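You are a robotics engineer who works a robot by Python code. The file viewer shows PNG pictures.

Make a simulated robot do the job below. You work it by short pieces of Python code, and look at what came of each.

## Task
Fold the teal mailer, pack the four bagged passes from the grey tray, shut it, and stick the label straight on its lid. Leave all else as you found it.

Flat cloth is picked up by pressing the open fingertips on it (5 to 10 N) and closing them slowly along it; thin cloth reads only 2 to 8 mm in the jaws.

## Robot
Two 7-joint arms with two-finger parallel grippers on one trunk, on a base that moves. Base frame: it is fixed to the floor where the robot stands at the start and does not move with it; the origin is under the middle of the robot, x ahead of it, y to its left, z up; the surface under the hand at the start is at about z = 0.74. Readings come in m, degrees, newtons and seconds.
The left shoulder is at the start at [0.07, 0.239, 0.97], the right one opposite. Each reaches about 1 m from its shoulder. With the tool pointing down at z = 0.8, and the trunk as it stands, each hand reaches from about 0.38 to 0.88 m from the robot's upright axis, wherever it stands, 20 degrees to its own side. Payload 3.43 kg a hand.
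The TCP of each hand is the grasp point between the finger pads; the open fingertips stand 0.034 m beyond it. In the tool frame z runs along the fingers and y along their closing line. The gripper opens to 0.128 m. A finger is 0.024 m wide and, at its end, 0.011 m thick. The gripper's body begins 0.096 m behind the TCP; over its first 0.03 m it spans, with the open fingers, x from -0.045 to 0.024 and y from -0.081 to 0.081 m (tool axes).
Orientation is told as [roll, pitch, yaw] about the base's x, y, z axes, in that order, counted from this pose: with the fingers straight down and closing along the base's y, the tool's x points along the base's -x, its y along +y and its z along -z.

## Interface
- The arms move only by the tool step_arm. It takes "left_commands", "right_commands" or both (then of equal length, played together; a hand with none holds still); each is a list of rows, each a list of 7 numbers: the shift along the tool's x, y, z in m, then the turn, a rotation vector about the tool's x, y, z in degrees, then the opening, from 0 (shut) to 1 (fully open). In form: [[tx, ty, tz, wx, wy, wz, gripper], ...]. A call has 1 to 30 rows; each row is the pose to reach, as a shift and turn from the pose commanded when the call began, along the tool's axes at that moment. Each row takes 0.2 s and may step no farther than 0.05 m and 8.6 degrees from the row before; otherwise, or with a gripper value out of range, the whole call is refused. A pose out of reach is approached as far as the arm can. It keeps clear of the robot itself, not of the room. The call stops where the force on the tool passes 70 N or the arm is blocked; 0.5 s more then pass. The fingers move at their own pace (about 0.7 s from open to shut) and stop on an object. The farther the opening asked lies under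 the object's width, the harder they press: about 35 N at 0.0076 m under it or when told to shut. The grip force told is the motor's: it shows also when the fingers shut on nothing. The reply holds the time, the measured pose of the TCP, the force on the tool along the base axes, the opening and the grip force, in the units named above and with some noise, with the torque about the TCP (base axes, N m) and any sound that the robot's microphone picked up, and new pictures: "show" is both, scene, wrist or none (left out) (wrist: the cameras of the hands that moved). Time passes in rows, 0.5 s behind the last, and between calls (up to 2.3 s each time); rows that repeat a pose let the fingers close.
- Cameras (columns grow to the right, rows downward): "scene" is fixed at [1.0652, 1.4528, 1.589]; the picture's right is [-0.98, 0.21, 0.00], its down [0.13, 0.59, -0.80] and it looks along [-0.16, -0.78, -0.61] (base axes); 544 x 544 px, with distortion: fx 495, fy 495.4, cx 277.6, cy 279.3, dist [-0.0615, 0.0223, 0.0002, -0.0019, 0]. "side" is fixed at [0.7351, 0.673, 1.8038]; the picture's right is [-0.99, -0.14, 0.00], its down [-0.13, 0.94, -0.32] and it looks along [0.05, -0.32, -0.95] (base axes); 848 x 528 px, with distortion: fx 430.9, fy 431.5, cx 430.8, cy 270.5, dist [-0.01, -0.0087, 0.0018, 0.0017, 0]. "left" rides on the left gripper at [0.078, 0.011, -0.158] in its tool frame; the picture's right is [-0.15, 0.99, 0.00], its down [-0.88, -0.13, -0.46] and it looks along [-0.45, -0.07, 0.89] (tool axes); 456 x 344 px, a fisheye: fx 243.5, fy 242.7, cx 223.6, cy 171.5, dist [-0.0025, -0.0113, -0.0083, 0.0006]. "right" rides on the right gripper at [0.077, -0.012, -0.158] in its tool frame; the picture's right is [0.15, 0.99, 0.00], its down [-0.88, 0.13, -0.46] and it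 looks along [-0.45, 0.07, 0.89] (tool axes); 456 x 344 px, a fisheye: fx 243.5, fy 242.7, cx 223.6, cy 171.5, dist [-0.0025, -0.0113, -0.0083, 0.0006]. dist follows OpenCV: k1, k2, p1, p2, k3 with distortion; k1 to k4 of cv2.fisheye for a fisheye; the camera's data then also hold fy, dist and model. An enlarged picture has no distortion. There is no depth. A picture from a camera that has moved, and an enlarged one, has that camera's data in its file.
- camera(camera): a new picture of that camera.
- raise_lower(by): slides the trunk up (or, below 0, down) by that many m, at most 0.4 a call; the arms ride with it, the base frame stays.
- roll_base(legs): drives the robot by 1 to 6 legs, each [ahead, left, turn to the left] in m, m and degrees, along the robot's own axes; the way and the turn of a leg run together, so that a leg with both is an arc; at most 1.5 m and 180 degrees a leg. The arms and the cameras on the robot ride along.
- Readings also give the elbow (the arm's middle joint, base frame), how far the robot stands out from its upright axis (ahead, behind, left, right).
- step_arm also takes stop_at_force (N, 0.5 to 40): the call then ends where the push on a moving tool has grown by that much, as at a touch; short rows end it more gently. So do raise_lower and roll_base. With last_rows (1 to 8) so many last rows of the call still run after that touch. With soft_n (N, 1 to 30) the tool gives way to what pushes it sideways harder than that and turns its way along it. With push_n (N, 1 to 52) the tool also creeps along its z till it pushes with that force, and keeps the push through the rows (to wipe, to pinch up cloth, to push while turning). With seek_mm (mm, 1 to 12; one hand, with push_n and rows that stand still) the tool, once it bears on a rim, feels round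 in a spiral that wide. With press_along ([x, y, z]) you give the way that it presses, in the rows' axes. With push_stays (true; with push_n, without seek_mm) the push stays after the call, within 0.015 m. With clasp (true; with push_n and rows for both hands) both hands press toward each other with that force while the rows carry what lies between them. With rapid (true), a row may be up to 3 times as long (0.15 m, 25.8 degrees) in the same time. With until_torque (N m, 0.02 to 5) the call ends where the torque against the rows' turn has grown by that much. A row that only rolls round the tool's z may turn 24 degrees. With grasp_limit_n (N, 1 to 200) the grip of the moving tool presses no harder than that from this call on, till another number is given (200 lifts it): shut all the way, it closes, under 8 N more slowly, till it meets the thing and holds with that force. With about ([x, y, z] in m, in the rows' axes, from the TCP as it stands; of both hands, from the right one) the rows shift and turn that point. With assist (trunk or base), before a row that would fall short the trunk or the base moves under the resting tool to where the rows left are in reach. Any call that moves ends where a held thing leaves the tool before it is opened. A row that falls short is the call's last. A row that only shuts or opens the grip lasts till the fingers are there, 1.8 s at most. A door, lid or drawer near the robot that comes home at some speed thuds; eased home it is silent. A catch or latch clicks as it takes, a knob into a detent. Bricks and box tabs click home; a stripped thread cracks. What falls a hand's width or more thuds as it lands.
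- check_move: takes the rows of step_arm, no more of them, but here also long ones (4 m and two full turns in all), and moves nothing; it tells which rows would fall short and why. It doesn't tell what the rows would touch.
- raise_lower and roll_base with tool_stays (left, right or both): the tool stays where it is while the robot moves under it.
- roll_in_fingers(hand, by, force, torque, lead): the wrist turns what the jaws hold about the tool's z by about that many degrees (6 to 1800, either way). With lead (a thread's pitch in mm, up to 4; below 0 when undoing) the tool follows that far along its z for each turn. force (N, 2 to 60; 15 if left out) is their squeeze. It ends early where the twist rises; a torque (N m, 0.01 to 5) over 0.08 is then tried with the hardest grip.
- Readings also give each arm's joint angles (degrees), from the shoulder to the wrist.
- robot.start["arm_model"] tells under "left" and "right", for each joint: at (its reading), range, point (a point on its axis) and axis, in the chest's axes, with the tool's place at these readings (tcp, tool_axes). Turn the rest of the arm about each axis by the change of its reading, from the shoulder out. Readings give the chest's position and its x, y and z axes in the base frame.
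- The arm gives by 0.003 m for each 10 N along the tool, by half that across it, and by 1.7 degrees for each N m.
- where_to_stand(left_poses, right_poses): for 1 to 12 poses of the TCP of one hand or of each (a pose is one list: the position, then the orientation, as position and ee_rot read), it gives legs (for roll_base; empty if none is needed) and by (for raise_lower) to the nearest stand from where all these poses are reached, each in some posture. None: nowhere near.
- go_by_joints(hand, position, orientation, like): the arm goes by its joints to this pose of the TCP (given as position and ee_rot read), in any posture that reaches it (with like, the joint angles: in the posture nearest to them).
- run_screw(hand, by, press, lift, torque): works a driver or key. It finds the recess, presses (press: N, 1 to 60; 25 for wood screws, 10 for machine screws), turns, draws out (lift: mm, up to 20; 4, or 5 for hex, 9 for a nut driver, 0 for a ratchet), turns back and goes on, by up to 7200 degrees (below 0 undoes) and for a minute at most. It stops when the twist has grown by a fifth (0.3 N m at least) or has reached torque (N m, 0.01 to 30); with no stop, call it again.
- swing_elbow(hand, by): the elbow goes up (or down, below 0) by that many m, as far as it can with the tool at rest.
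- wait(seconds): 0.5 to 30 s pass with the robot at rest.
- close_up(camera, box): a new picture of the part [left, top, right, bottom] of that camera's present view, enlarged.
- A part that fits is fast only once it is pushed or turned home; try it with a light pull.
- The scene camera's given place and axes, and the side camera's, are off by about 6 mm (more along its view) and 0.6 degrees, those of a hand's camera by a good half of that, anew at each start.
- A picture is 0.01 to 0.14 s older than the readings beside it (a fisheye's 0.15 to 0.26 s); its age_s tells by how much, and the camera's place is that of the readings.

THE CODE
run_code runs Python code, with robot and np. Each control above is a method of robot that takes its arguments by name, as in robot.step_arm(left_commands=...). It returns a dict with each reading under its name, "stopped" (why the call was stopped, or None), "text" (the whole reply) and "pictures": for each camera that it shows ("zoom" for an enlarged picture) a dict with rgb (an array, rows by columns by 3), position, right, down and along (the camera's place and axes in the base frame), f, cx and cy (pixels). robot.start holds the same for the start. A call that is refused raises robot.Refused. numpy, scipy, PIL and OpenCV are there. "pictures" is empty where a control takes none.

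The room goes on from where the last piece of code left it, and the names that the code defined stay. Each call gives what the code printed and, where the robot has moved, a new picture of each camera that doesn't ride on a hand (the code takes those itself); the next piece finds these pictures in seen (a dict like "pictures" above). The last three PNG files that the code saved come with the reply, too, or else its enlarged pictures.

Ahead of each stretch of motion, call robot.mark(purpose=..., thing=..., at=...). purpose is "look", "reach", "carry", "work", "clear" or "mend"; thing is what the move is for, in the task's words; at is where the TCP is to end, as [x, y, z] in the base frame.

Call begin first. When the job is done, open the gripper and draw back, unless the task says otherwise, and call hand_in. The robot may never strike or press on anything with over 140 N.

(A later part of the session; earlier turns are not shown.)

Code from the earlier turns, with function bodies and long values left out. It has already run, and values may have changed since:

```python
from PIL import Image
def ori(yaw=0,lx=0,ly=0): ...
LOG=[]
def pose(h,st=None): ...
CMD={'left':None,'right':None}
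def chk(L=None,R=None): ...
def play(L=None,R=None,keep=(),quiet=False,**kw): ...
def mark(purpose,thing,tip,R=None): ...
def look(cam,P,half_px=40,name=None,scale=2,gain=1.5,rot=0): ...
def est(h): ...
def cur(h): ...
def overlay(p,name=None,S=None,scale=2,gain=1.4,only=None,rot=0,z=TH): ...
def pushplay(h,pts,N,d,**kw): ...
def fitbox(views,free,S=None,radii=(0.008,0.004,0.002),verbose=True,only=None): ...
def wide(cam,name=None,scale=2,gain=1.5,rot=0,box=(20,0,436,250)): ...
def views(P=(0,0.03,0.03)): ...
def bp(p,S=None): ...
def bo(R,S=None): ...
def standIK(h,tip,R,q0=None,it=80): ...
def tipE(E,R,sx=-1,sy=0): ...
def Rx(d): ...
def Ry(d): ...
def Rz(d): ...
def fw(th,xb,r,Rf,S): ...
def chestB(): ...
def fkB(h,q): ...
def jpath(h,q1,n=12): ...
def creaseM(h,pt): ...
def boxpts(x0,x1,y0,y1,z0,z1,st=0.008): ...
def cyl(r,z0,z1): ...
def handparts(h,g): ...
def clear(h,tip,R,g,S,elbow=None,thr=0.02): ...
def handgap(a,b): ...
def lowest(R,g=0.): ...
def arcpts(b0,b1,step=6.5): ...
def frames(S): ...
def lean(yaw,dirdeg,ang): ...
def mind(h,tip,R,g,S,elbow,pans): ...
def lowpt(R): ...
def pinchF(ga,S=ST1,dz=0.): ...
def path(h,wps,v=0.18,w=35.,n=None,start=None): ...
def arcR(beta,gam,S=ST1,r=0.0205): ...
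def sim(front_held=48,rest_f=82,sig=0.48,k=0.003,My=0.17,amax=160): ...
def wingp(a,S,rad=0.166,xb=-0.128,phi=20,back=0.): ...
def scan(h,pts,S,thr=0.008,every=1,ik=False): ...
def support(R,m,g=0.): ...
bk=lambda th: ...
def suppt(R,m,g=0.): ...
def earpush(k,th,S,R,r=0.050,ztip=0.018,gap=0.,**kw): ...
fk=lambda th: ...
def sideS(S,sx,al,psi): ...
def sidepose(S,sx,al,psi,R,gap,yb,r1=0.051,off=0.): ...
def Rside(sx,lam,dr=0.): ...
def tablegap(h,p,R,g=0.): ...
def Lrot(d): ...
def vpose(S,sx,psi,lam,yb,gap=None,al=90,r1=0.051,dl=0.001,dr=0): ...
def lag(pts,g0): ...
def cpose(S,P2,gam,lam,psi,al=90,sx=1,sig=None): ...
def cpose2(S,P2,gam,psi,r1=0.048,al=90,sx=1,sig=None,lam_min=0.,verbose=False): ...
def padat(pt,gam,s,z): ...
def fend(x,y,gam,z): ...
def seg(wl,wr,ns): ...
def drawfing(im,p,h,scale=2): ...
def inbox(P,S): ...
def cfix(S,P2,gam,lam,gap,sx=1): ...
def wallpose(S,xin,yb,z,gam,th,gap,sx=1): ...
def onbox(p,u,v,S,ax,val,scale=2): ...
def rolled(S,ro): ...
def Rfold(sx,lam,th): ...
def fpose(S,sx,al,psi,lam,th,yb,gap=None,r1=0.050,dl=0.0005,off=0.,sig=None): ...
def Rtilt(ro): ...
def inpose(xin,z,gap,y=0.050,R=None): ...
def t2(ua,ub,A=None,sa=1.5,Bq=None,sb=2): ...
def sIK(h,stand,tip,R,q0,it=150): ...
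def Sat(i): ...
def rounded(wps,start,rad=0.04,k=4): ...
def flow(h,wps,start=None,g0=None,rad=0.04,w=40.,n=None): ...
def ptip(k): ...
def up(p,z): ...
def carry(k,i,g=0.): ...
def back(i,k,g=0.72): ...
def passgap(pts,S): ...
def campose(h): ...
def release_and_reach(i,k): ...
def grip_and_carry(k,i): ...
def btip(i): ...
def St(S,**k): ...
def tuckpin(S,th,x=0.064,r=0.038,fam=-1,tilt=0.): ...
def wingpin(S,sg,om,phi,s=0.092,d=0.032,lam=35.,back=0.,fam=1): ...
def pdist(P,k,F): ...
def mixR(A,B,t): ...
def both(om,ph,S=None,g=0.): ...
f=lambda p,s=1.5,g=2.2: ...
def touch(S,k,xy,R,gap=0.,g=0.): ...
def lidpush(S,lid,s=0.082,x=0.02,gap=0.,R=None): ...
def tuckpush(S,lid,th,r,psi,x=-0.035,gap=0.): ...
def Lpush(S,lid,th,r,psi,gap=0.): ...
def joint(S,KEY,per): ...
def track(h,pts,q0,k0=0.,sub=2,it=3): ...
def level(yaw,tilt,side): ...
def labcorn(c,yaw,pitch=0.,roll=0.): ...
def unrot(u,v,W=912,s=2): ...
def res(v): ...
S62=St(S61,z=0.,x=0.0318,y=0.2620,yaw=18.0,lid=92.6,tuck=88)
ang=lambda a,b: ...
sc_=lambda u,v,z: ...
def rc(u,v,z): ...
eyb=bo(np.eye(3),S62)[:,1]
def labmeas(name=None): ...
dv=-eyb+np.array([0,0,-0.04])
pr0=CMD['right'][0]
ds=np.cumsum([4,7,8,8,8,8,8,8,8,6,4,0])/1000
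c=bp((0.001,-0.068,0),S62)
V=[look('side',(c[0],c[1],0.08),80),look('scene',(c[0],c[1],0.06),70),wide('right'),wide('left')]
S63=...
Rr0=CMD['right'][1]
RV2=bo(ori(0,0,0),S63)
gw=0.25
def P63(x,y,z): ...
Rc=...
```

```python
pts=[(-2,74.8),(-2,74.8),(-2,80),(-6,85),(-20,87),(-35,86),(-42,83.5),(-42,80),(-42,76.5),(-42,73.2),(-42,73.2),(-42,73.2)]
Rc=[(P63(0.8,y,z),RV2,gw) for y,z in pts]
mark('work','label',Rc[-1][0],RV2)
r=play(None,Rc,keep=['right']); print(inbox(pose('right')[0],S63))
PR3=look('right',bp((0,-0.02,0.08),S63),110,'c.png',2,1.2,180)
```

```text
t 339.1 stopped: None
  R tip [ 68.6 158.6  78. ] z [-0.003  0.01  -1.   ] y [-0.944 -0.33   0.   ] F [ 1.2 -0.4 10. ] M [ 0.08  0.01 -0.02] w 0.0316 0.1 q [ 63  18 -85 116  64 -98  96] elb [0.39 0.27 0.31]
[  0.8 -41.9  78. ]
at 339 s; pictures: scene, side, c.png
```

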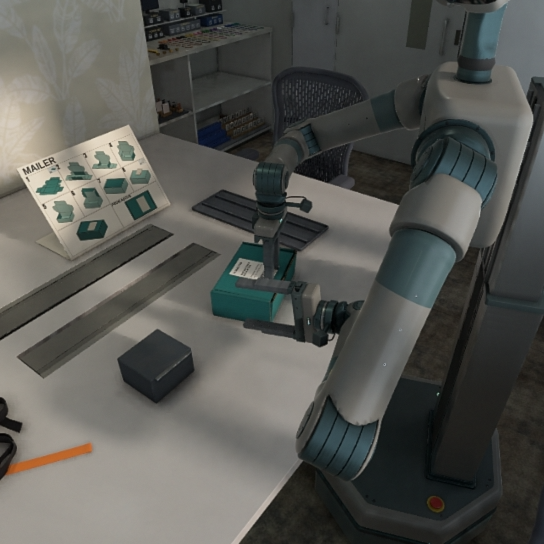

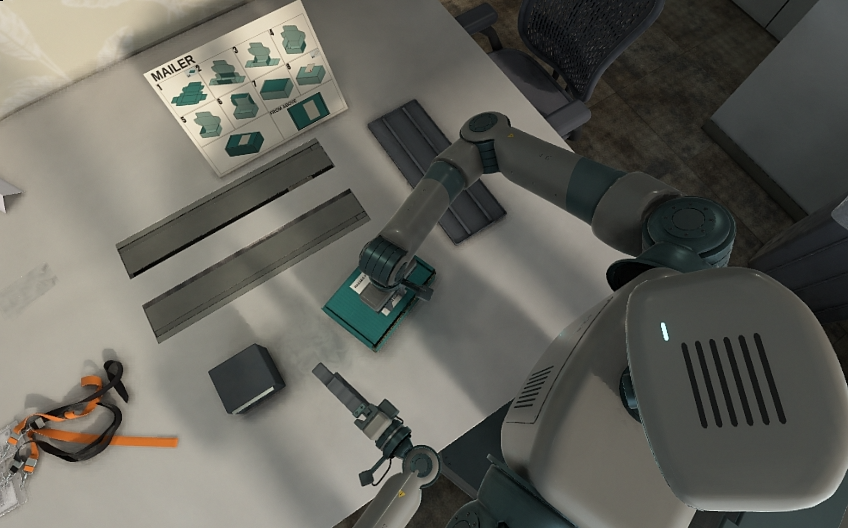

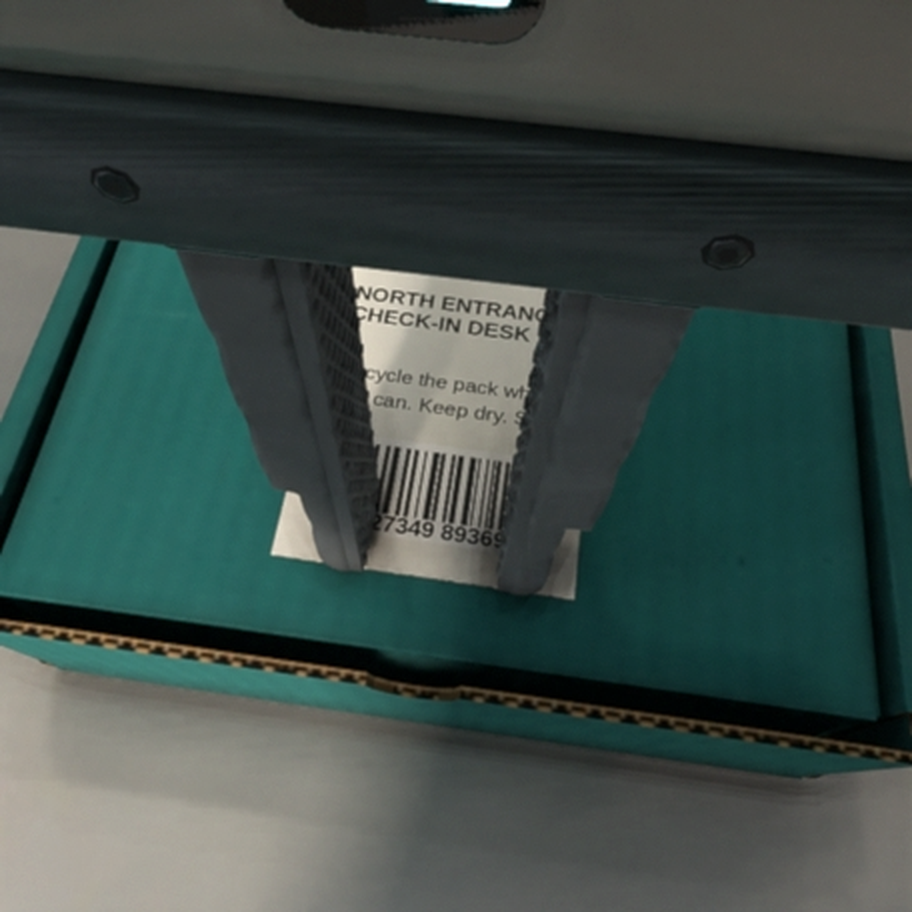

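```python
pr0,Rr0=cur('right'); pe=P63(205,10,205)
Rc=flow('right',[(up(pr0,0.115),Rr0,gw,0.10,0.02),(P63(120,-10,185),Rr0,gw,0.2,0.04),(pe,Rr0,gw,0.14)])
Rc=[(p,R,gw if i<3 else 0.8) for i,(p,R,g) in enumerate(Rc)]
r=chk(None,Rc); assert 'every row is in reach' in r['text']
mark('clear','teal mailer',pe,Rr0)
r=play(None,Rc,keep=['right'])
c=bp((0,0,0.08),S63)
ps=look('side',c,58,'a.png',1.5,1.25)
pc=look('scene',c-[0,0,0.03],58,'b.png',1.8,1.4)
pr=look('right',c,75,'c.png',2.2,1.3,180)
```

```text
check: every row is in reach
t 341.4 stopped: None
  R tip [245.3 275.9 204.2] z [-0.004  0.006 -1.   ] y [-0.943 -0.332  0.002] F [-0.3 -0.3 -0.3] M [-0.02  0.02 -0.02] w 0.1022 0.1 q [ 75  46 -76 124  83 -98  77] elb [0.58 0.28 0.43]
at 341 s; pictures: scene, side, a.png, b.png, c.png
```

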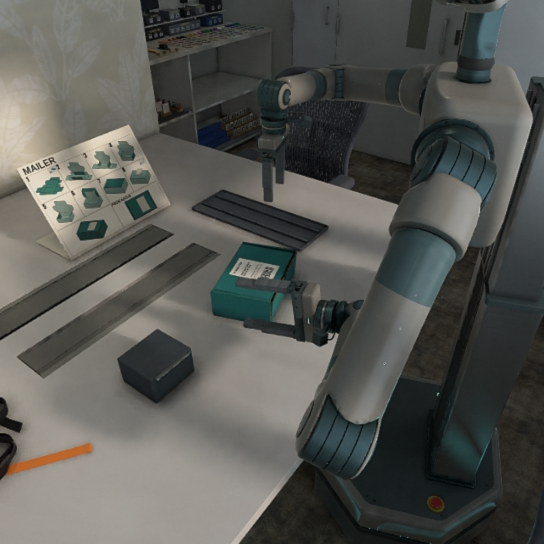

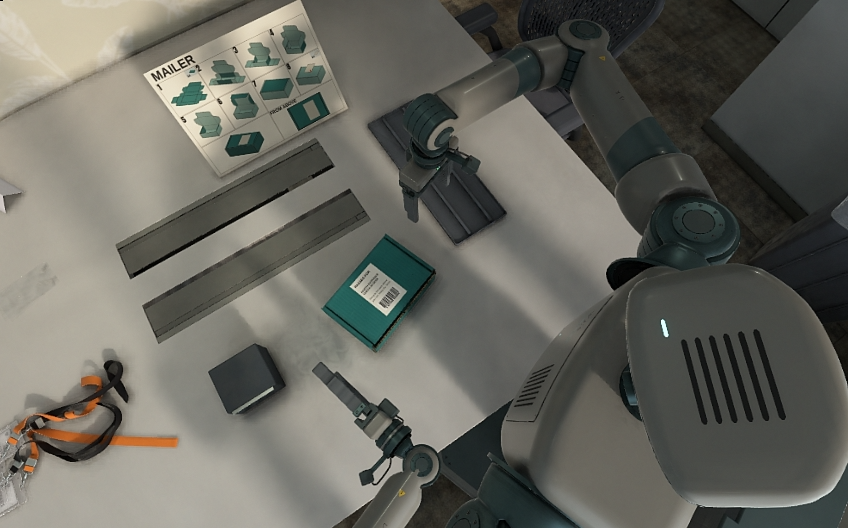

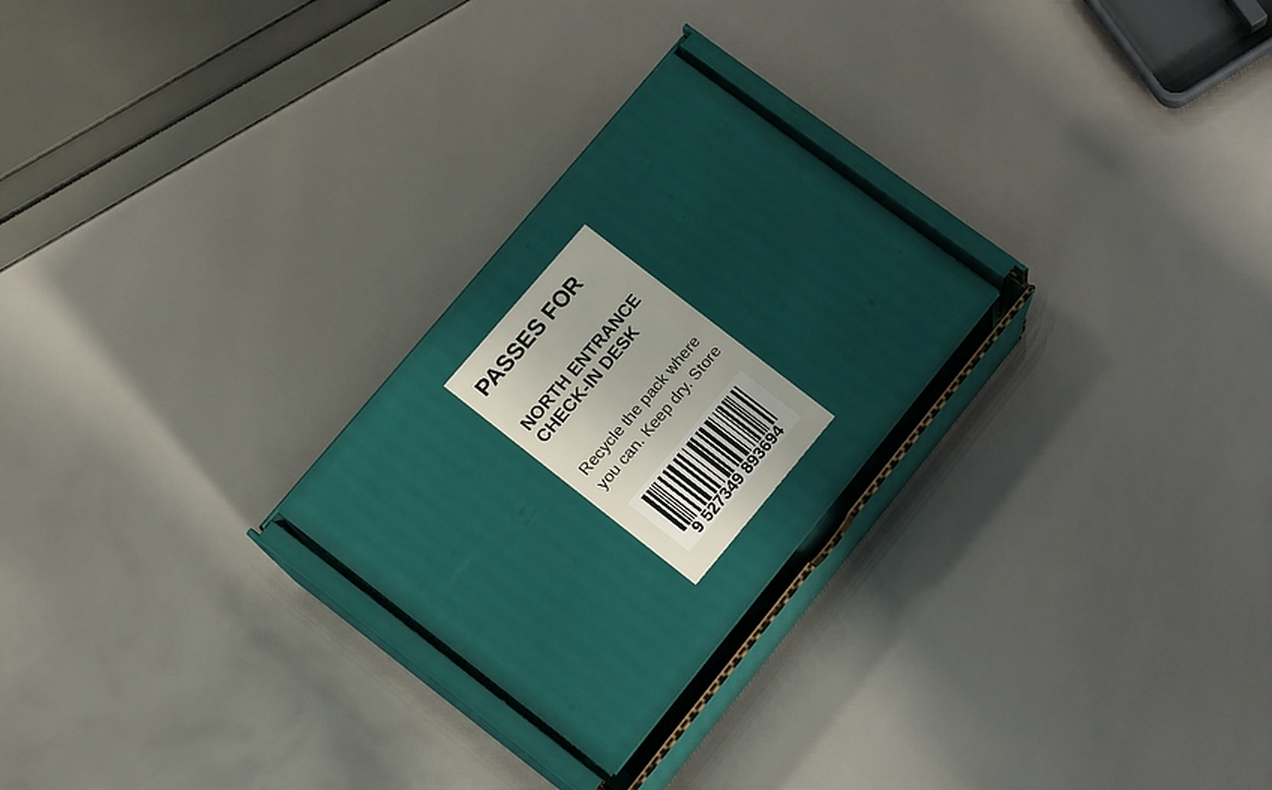

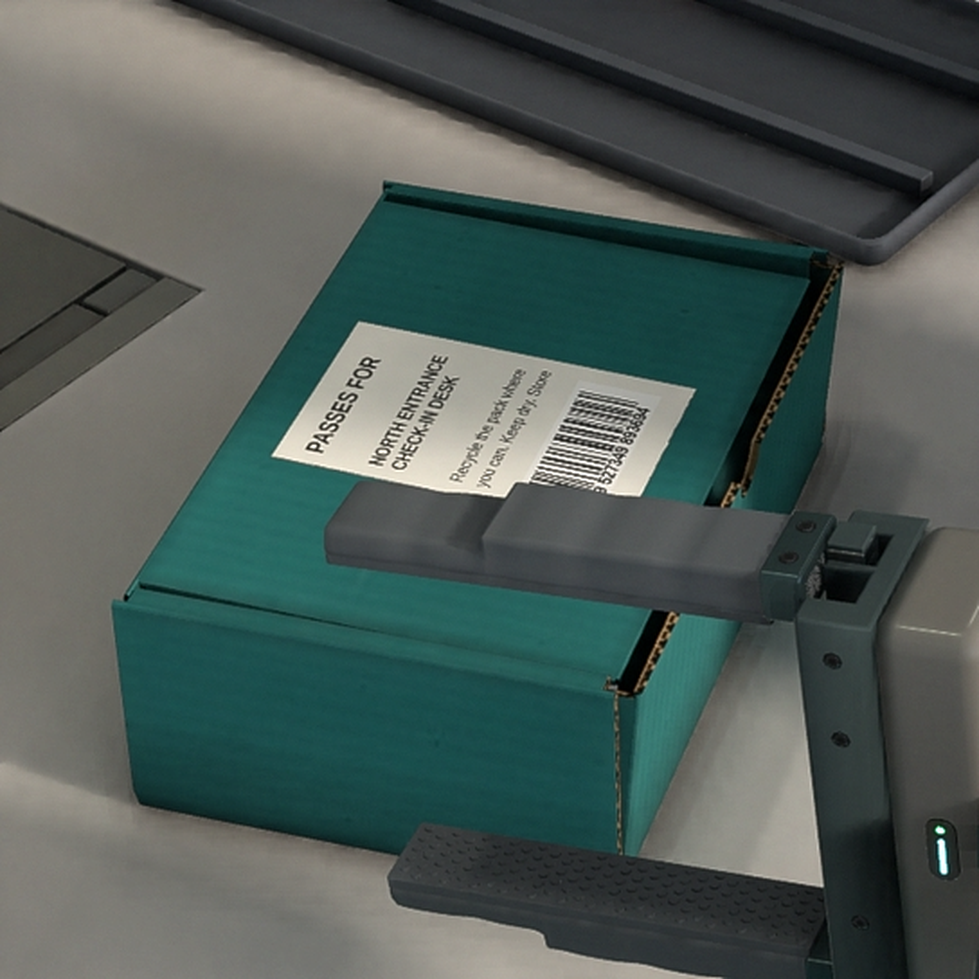

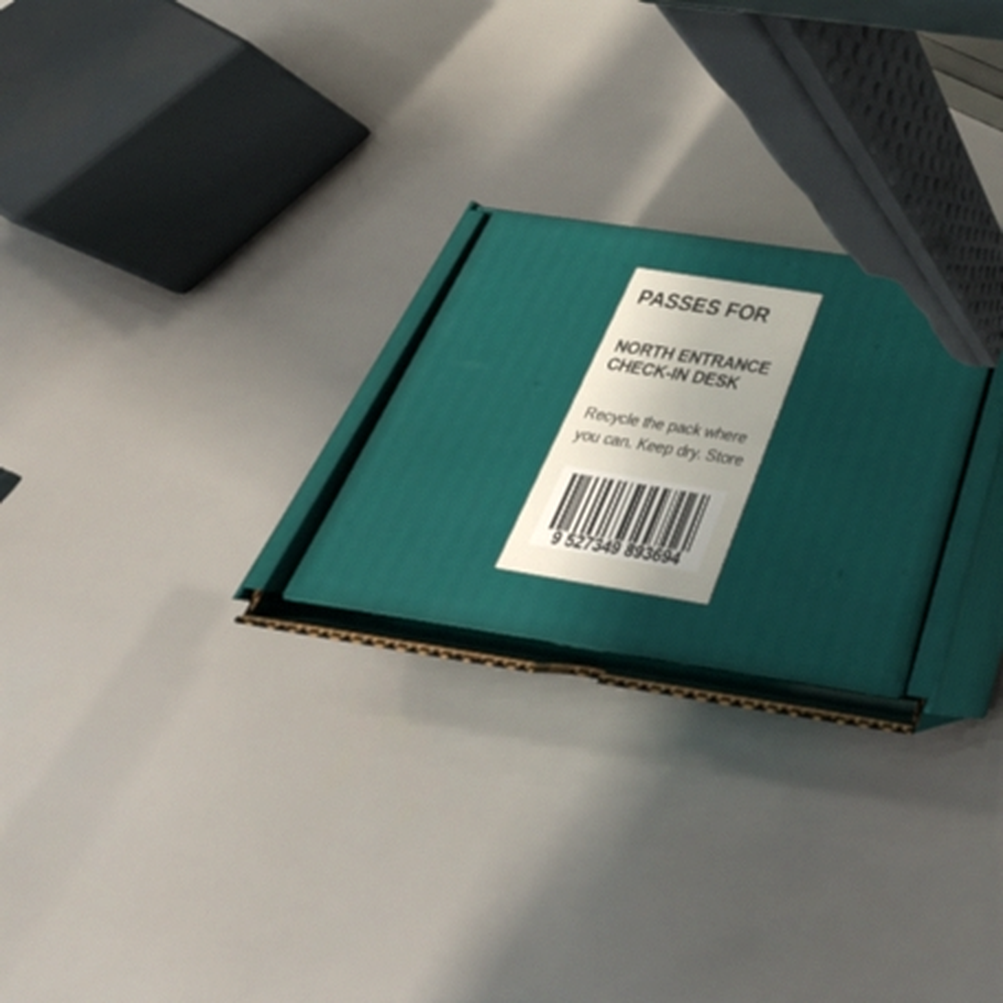

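```python
f_=lambda u,v,z:onbox(ps,u,v,S63,2,z,1.5)
lab=dict(FL=f_(443,385,.0808),FR=f_(585,224,.0808),NL=f_(696,584,.0765),NR=f_(835,416,.0765))
lid=dict(BL=f_(281,517,.0812),BR=f_(675,51,.0812),FL=f_(613,775,.075),FR=f_(999,290,.075))
print('lid yaw',ang(lid['BL'],lid['BR']),ang(lid['FL'],lid['FR']),ang(lid['FL'],lid['BL'])-90,ang(lid['FR'],lid['BR'])-90,'centre',np.mean(list(lid.values()),0))
print('lab yaw',ang(lab['FL'],lab['FR']),ang(lab['NL'],lab['NR']),ang(lab['NL'],lab['FL'])-90,ang(lab['NR'],lab['FR'])-90,'centre',np.mean(list(lab.values()),0),'len',np.linalg.norm(lab['FL']-lab['NL']))
V=[look('side',c,80),look('scene',c,70),wide('right'),wide('left')]
S64=fitbox(V,['x','y','yaw','front','back','lid'],S63,radii=(0.003,0.002),only=['base','front','back','lid','oL','oR','sL','sR'])
a=robot.start['pictures']['side']['rgb']; b=robot.camera(camera='side')['pictures']['side']['rgb']
Image.fromarray(np.vstack([a,b])).save('a.png')
a=robot.start['pictures']['scene']['rgb']; b=robot.camera(camera='scene')['pictures']['scene']['rgb']
Image.fromarray(np.clip(np.hstack([a,b])*1.3,0,255).astype(np.uint8)).save('b.png')
print([l for t in LOG[-45:] for l in t.split('\n') if 'sound' in l.lower() or 'heard' in l.lower()])
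```

```text
lid yaw 0.82 0.43 0.6700000000000017 0.269999999999996 centre [ 0.85   0.075 78.1  ]
lab yaw -0.61 -0.38 -0.29999999999999716 -0.29999999999999716 centre [-0.6    1.625 78.65 ] len 113.78286338460637
fit {'x': '54.8(0.1)', 'y': '197.4(0.1)', 'yaw': '19.2(0.1)', 'front': '87.1(0.1)', 'back': '88.9(0.1)', 'lid': '95.1(0.3)'} n 1167 med 1.09
['heard: click, click']
at 341 s; pictures: a.png, b.png
```

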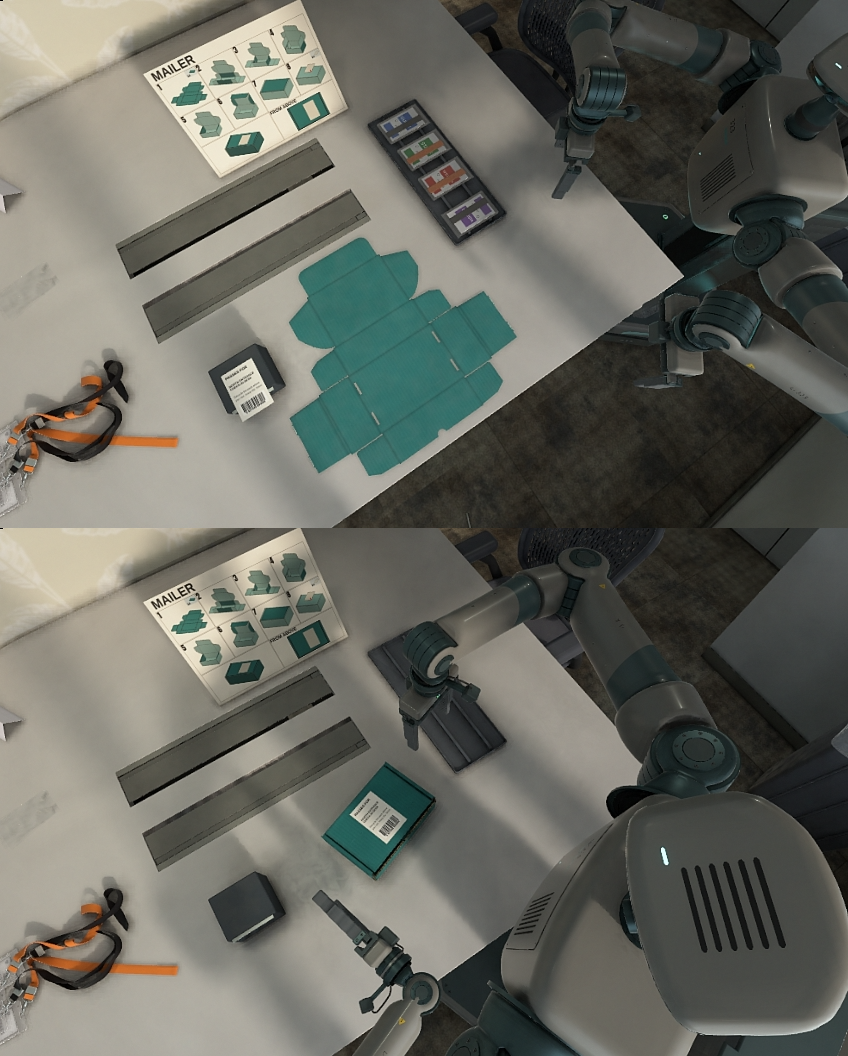

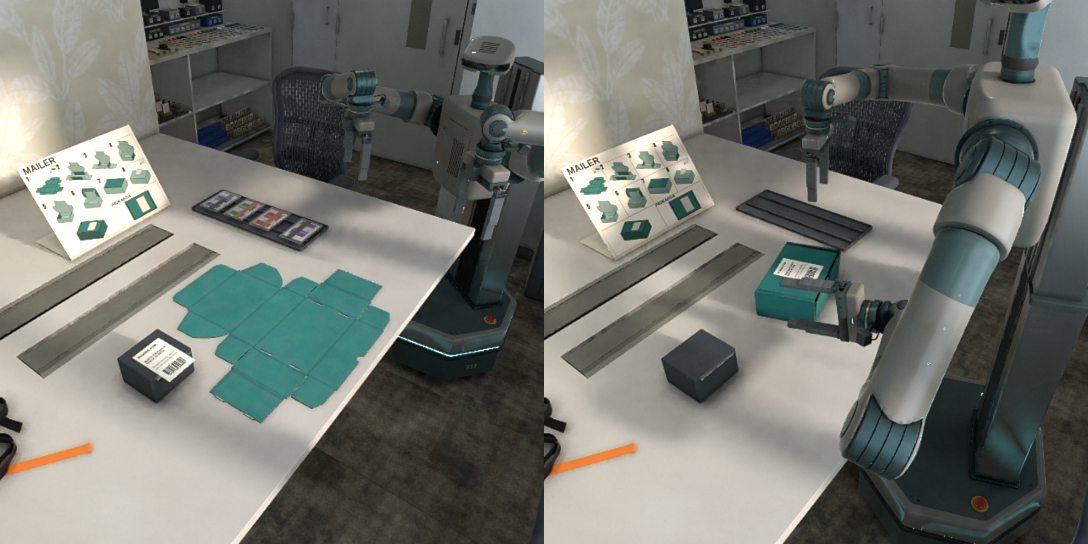

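Request:
hand_in()

```text
Handed in.
```

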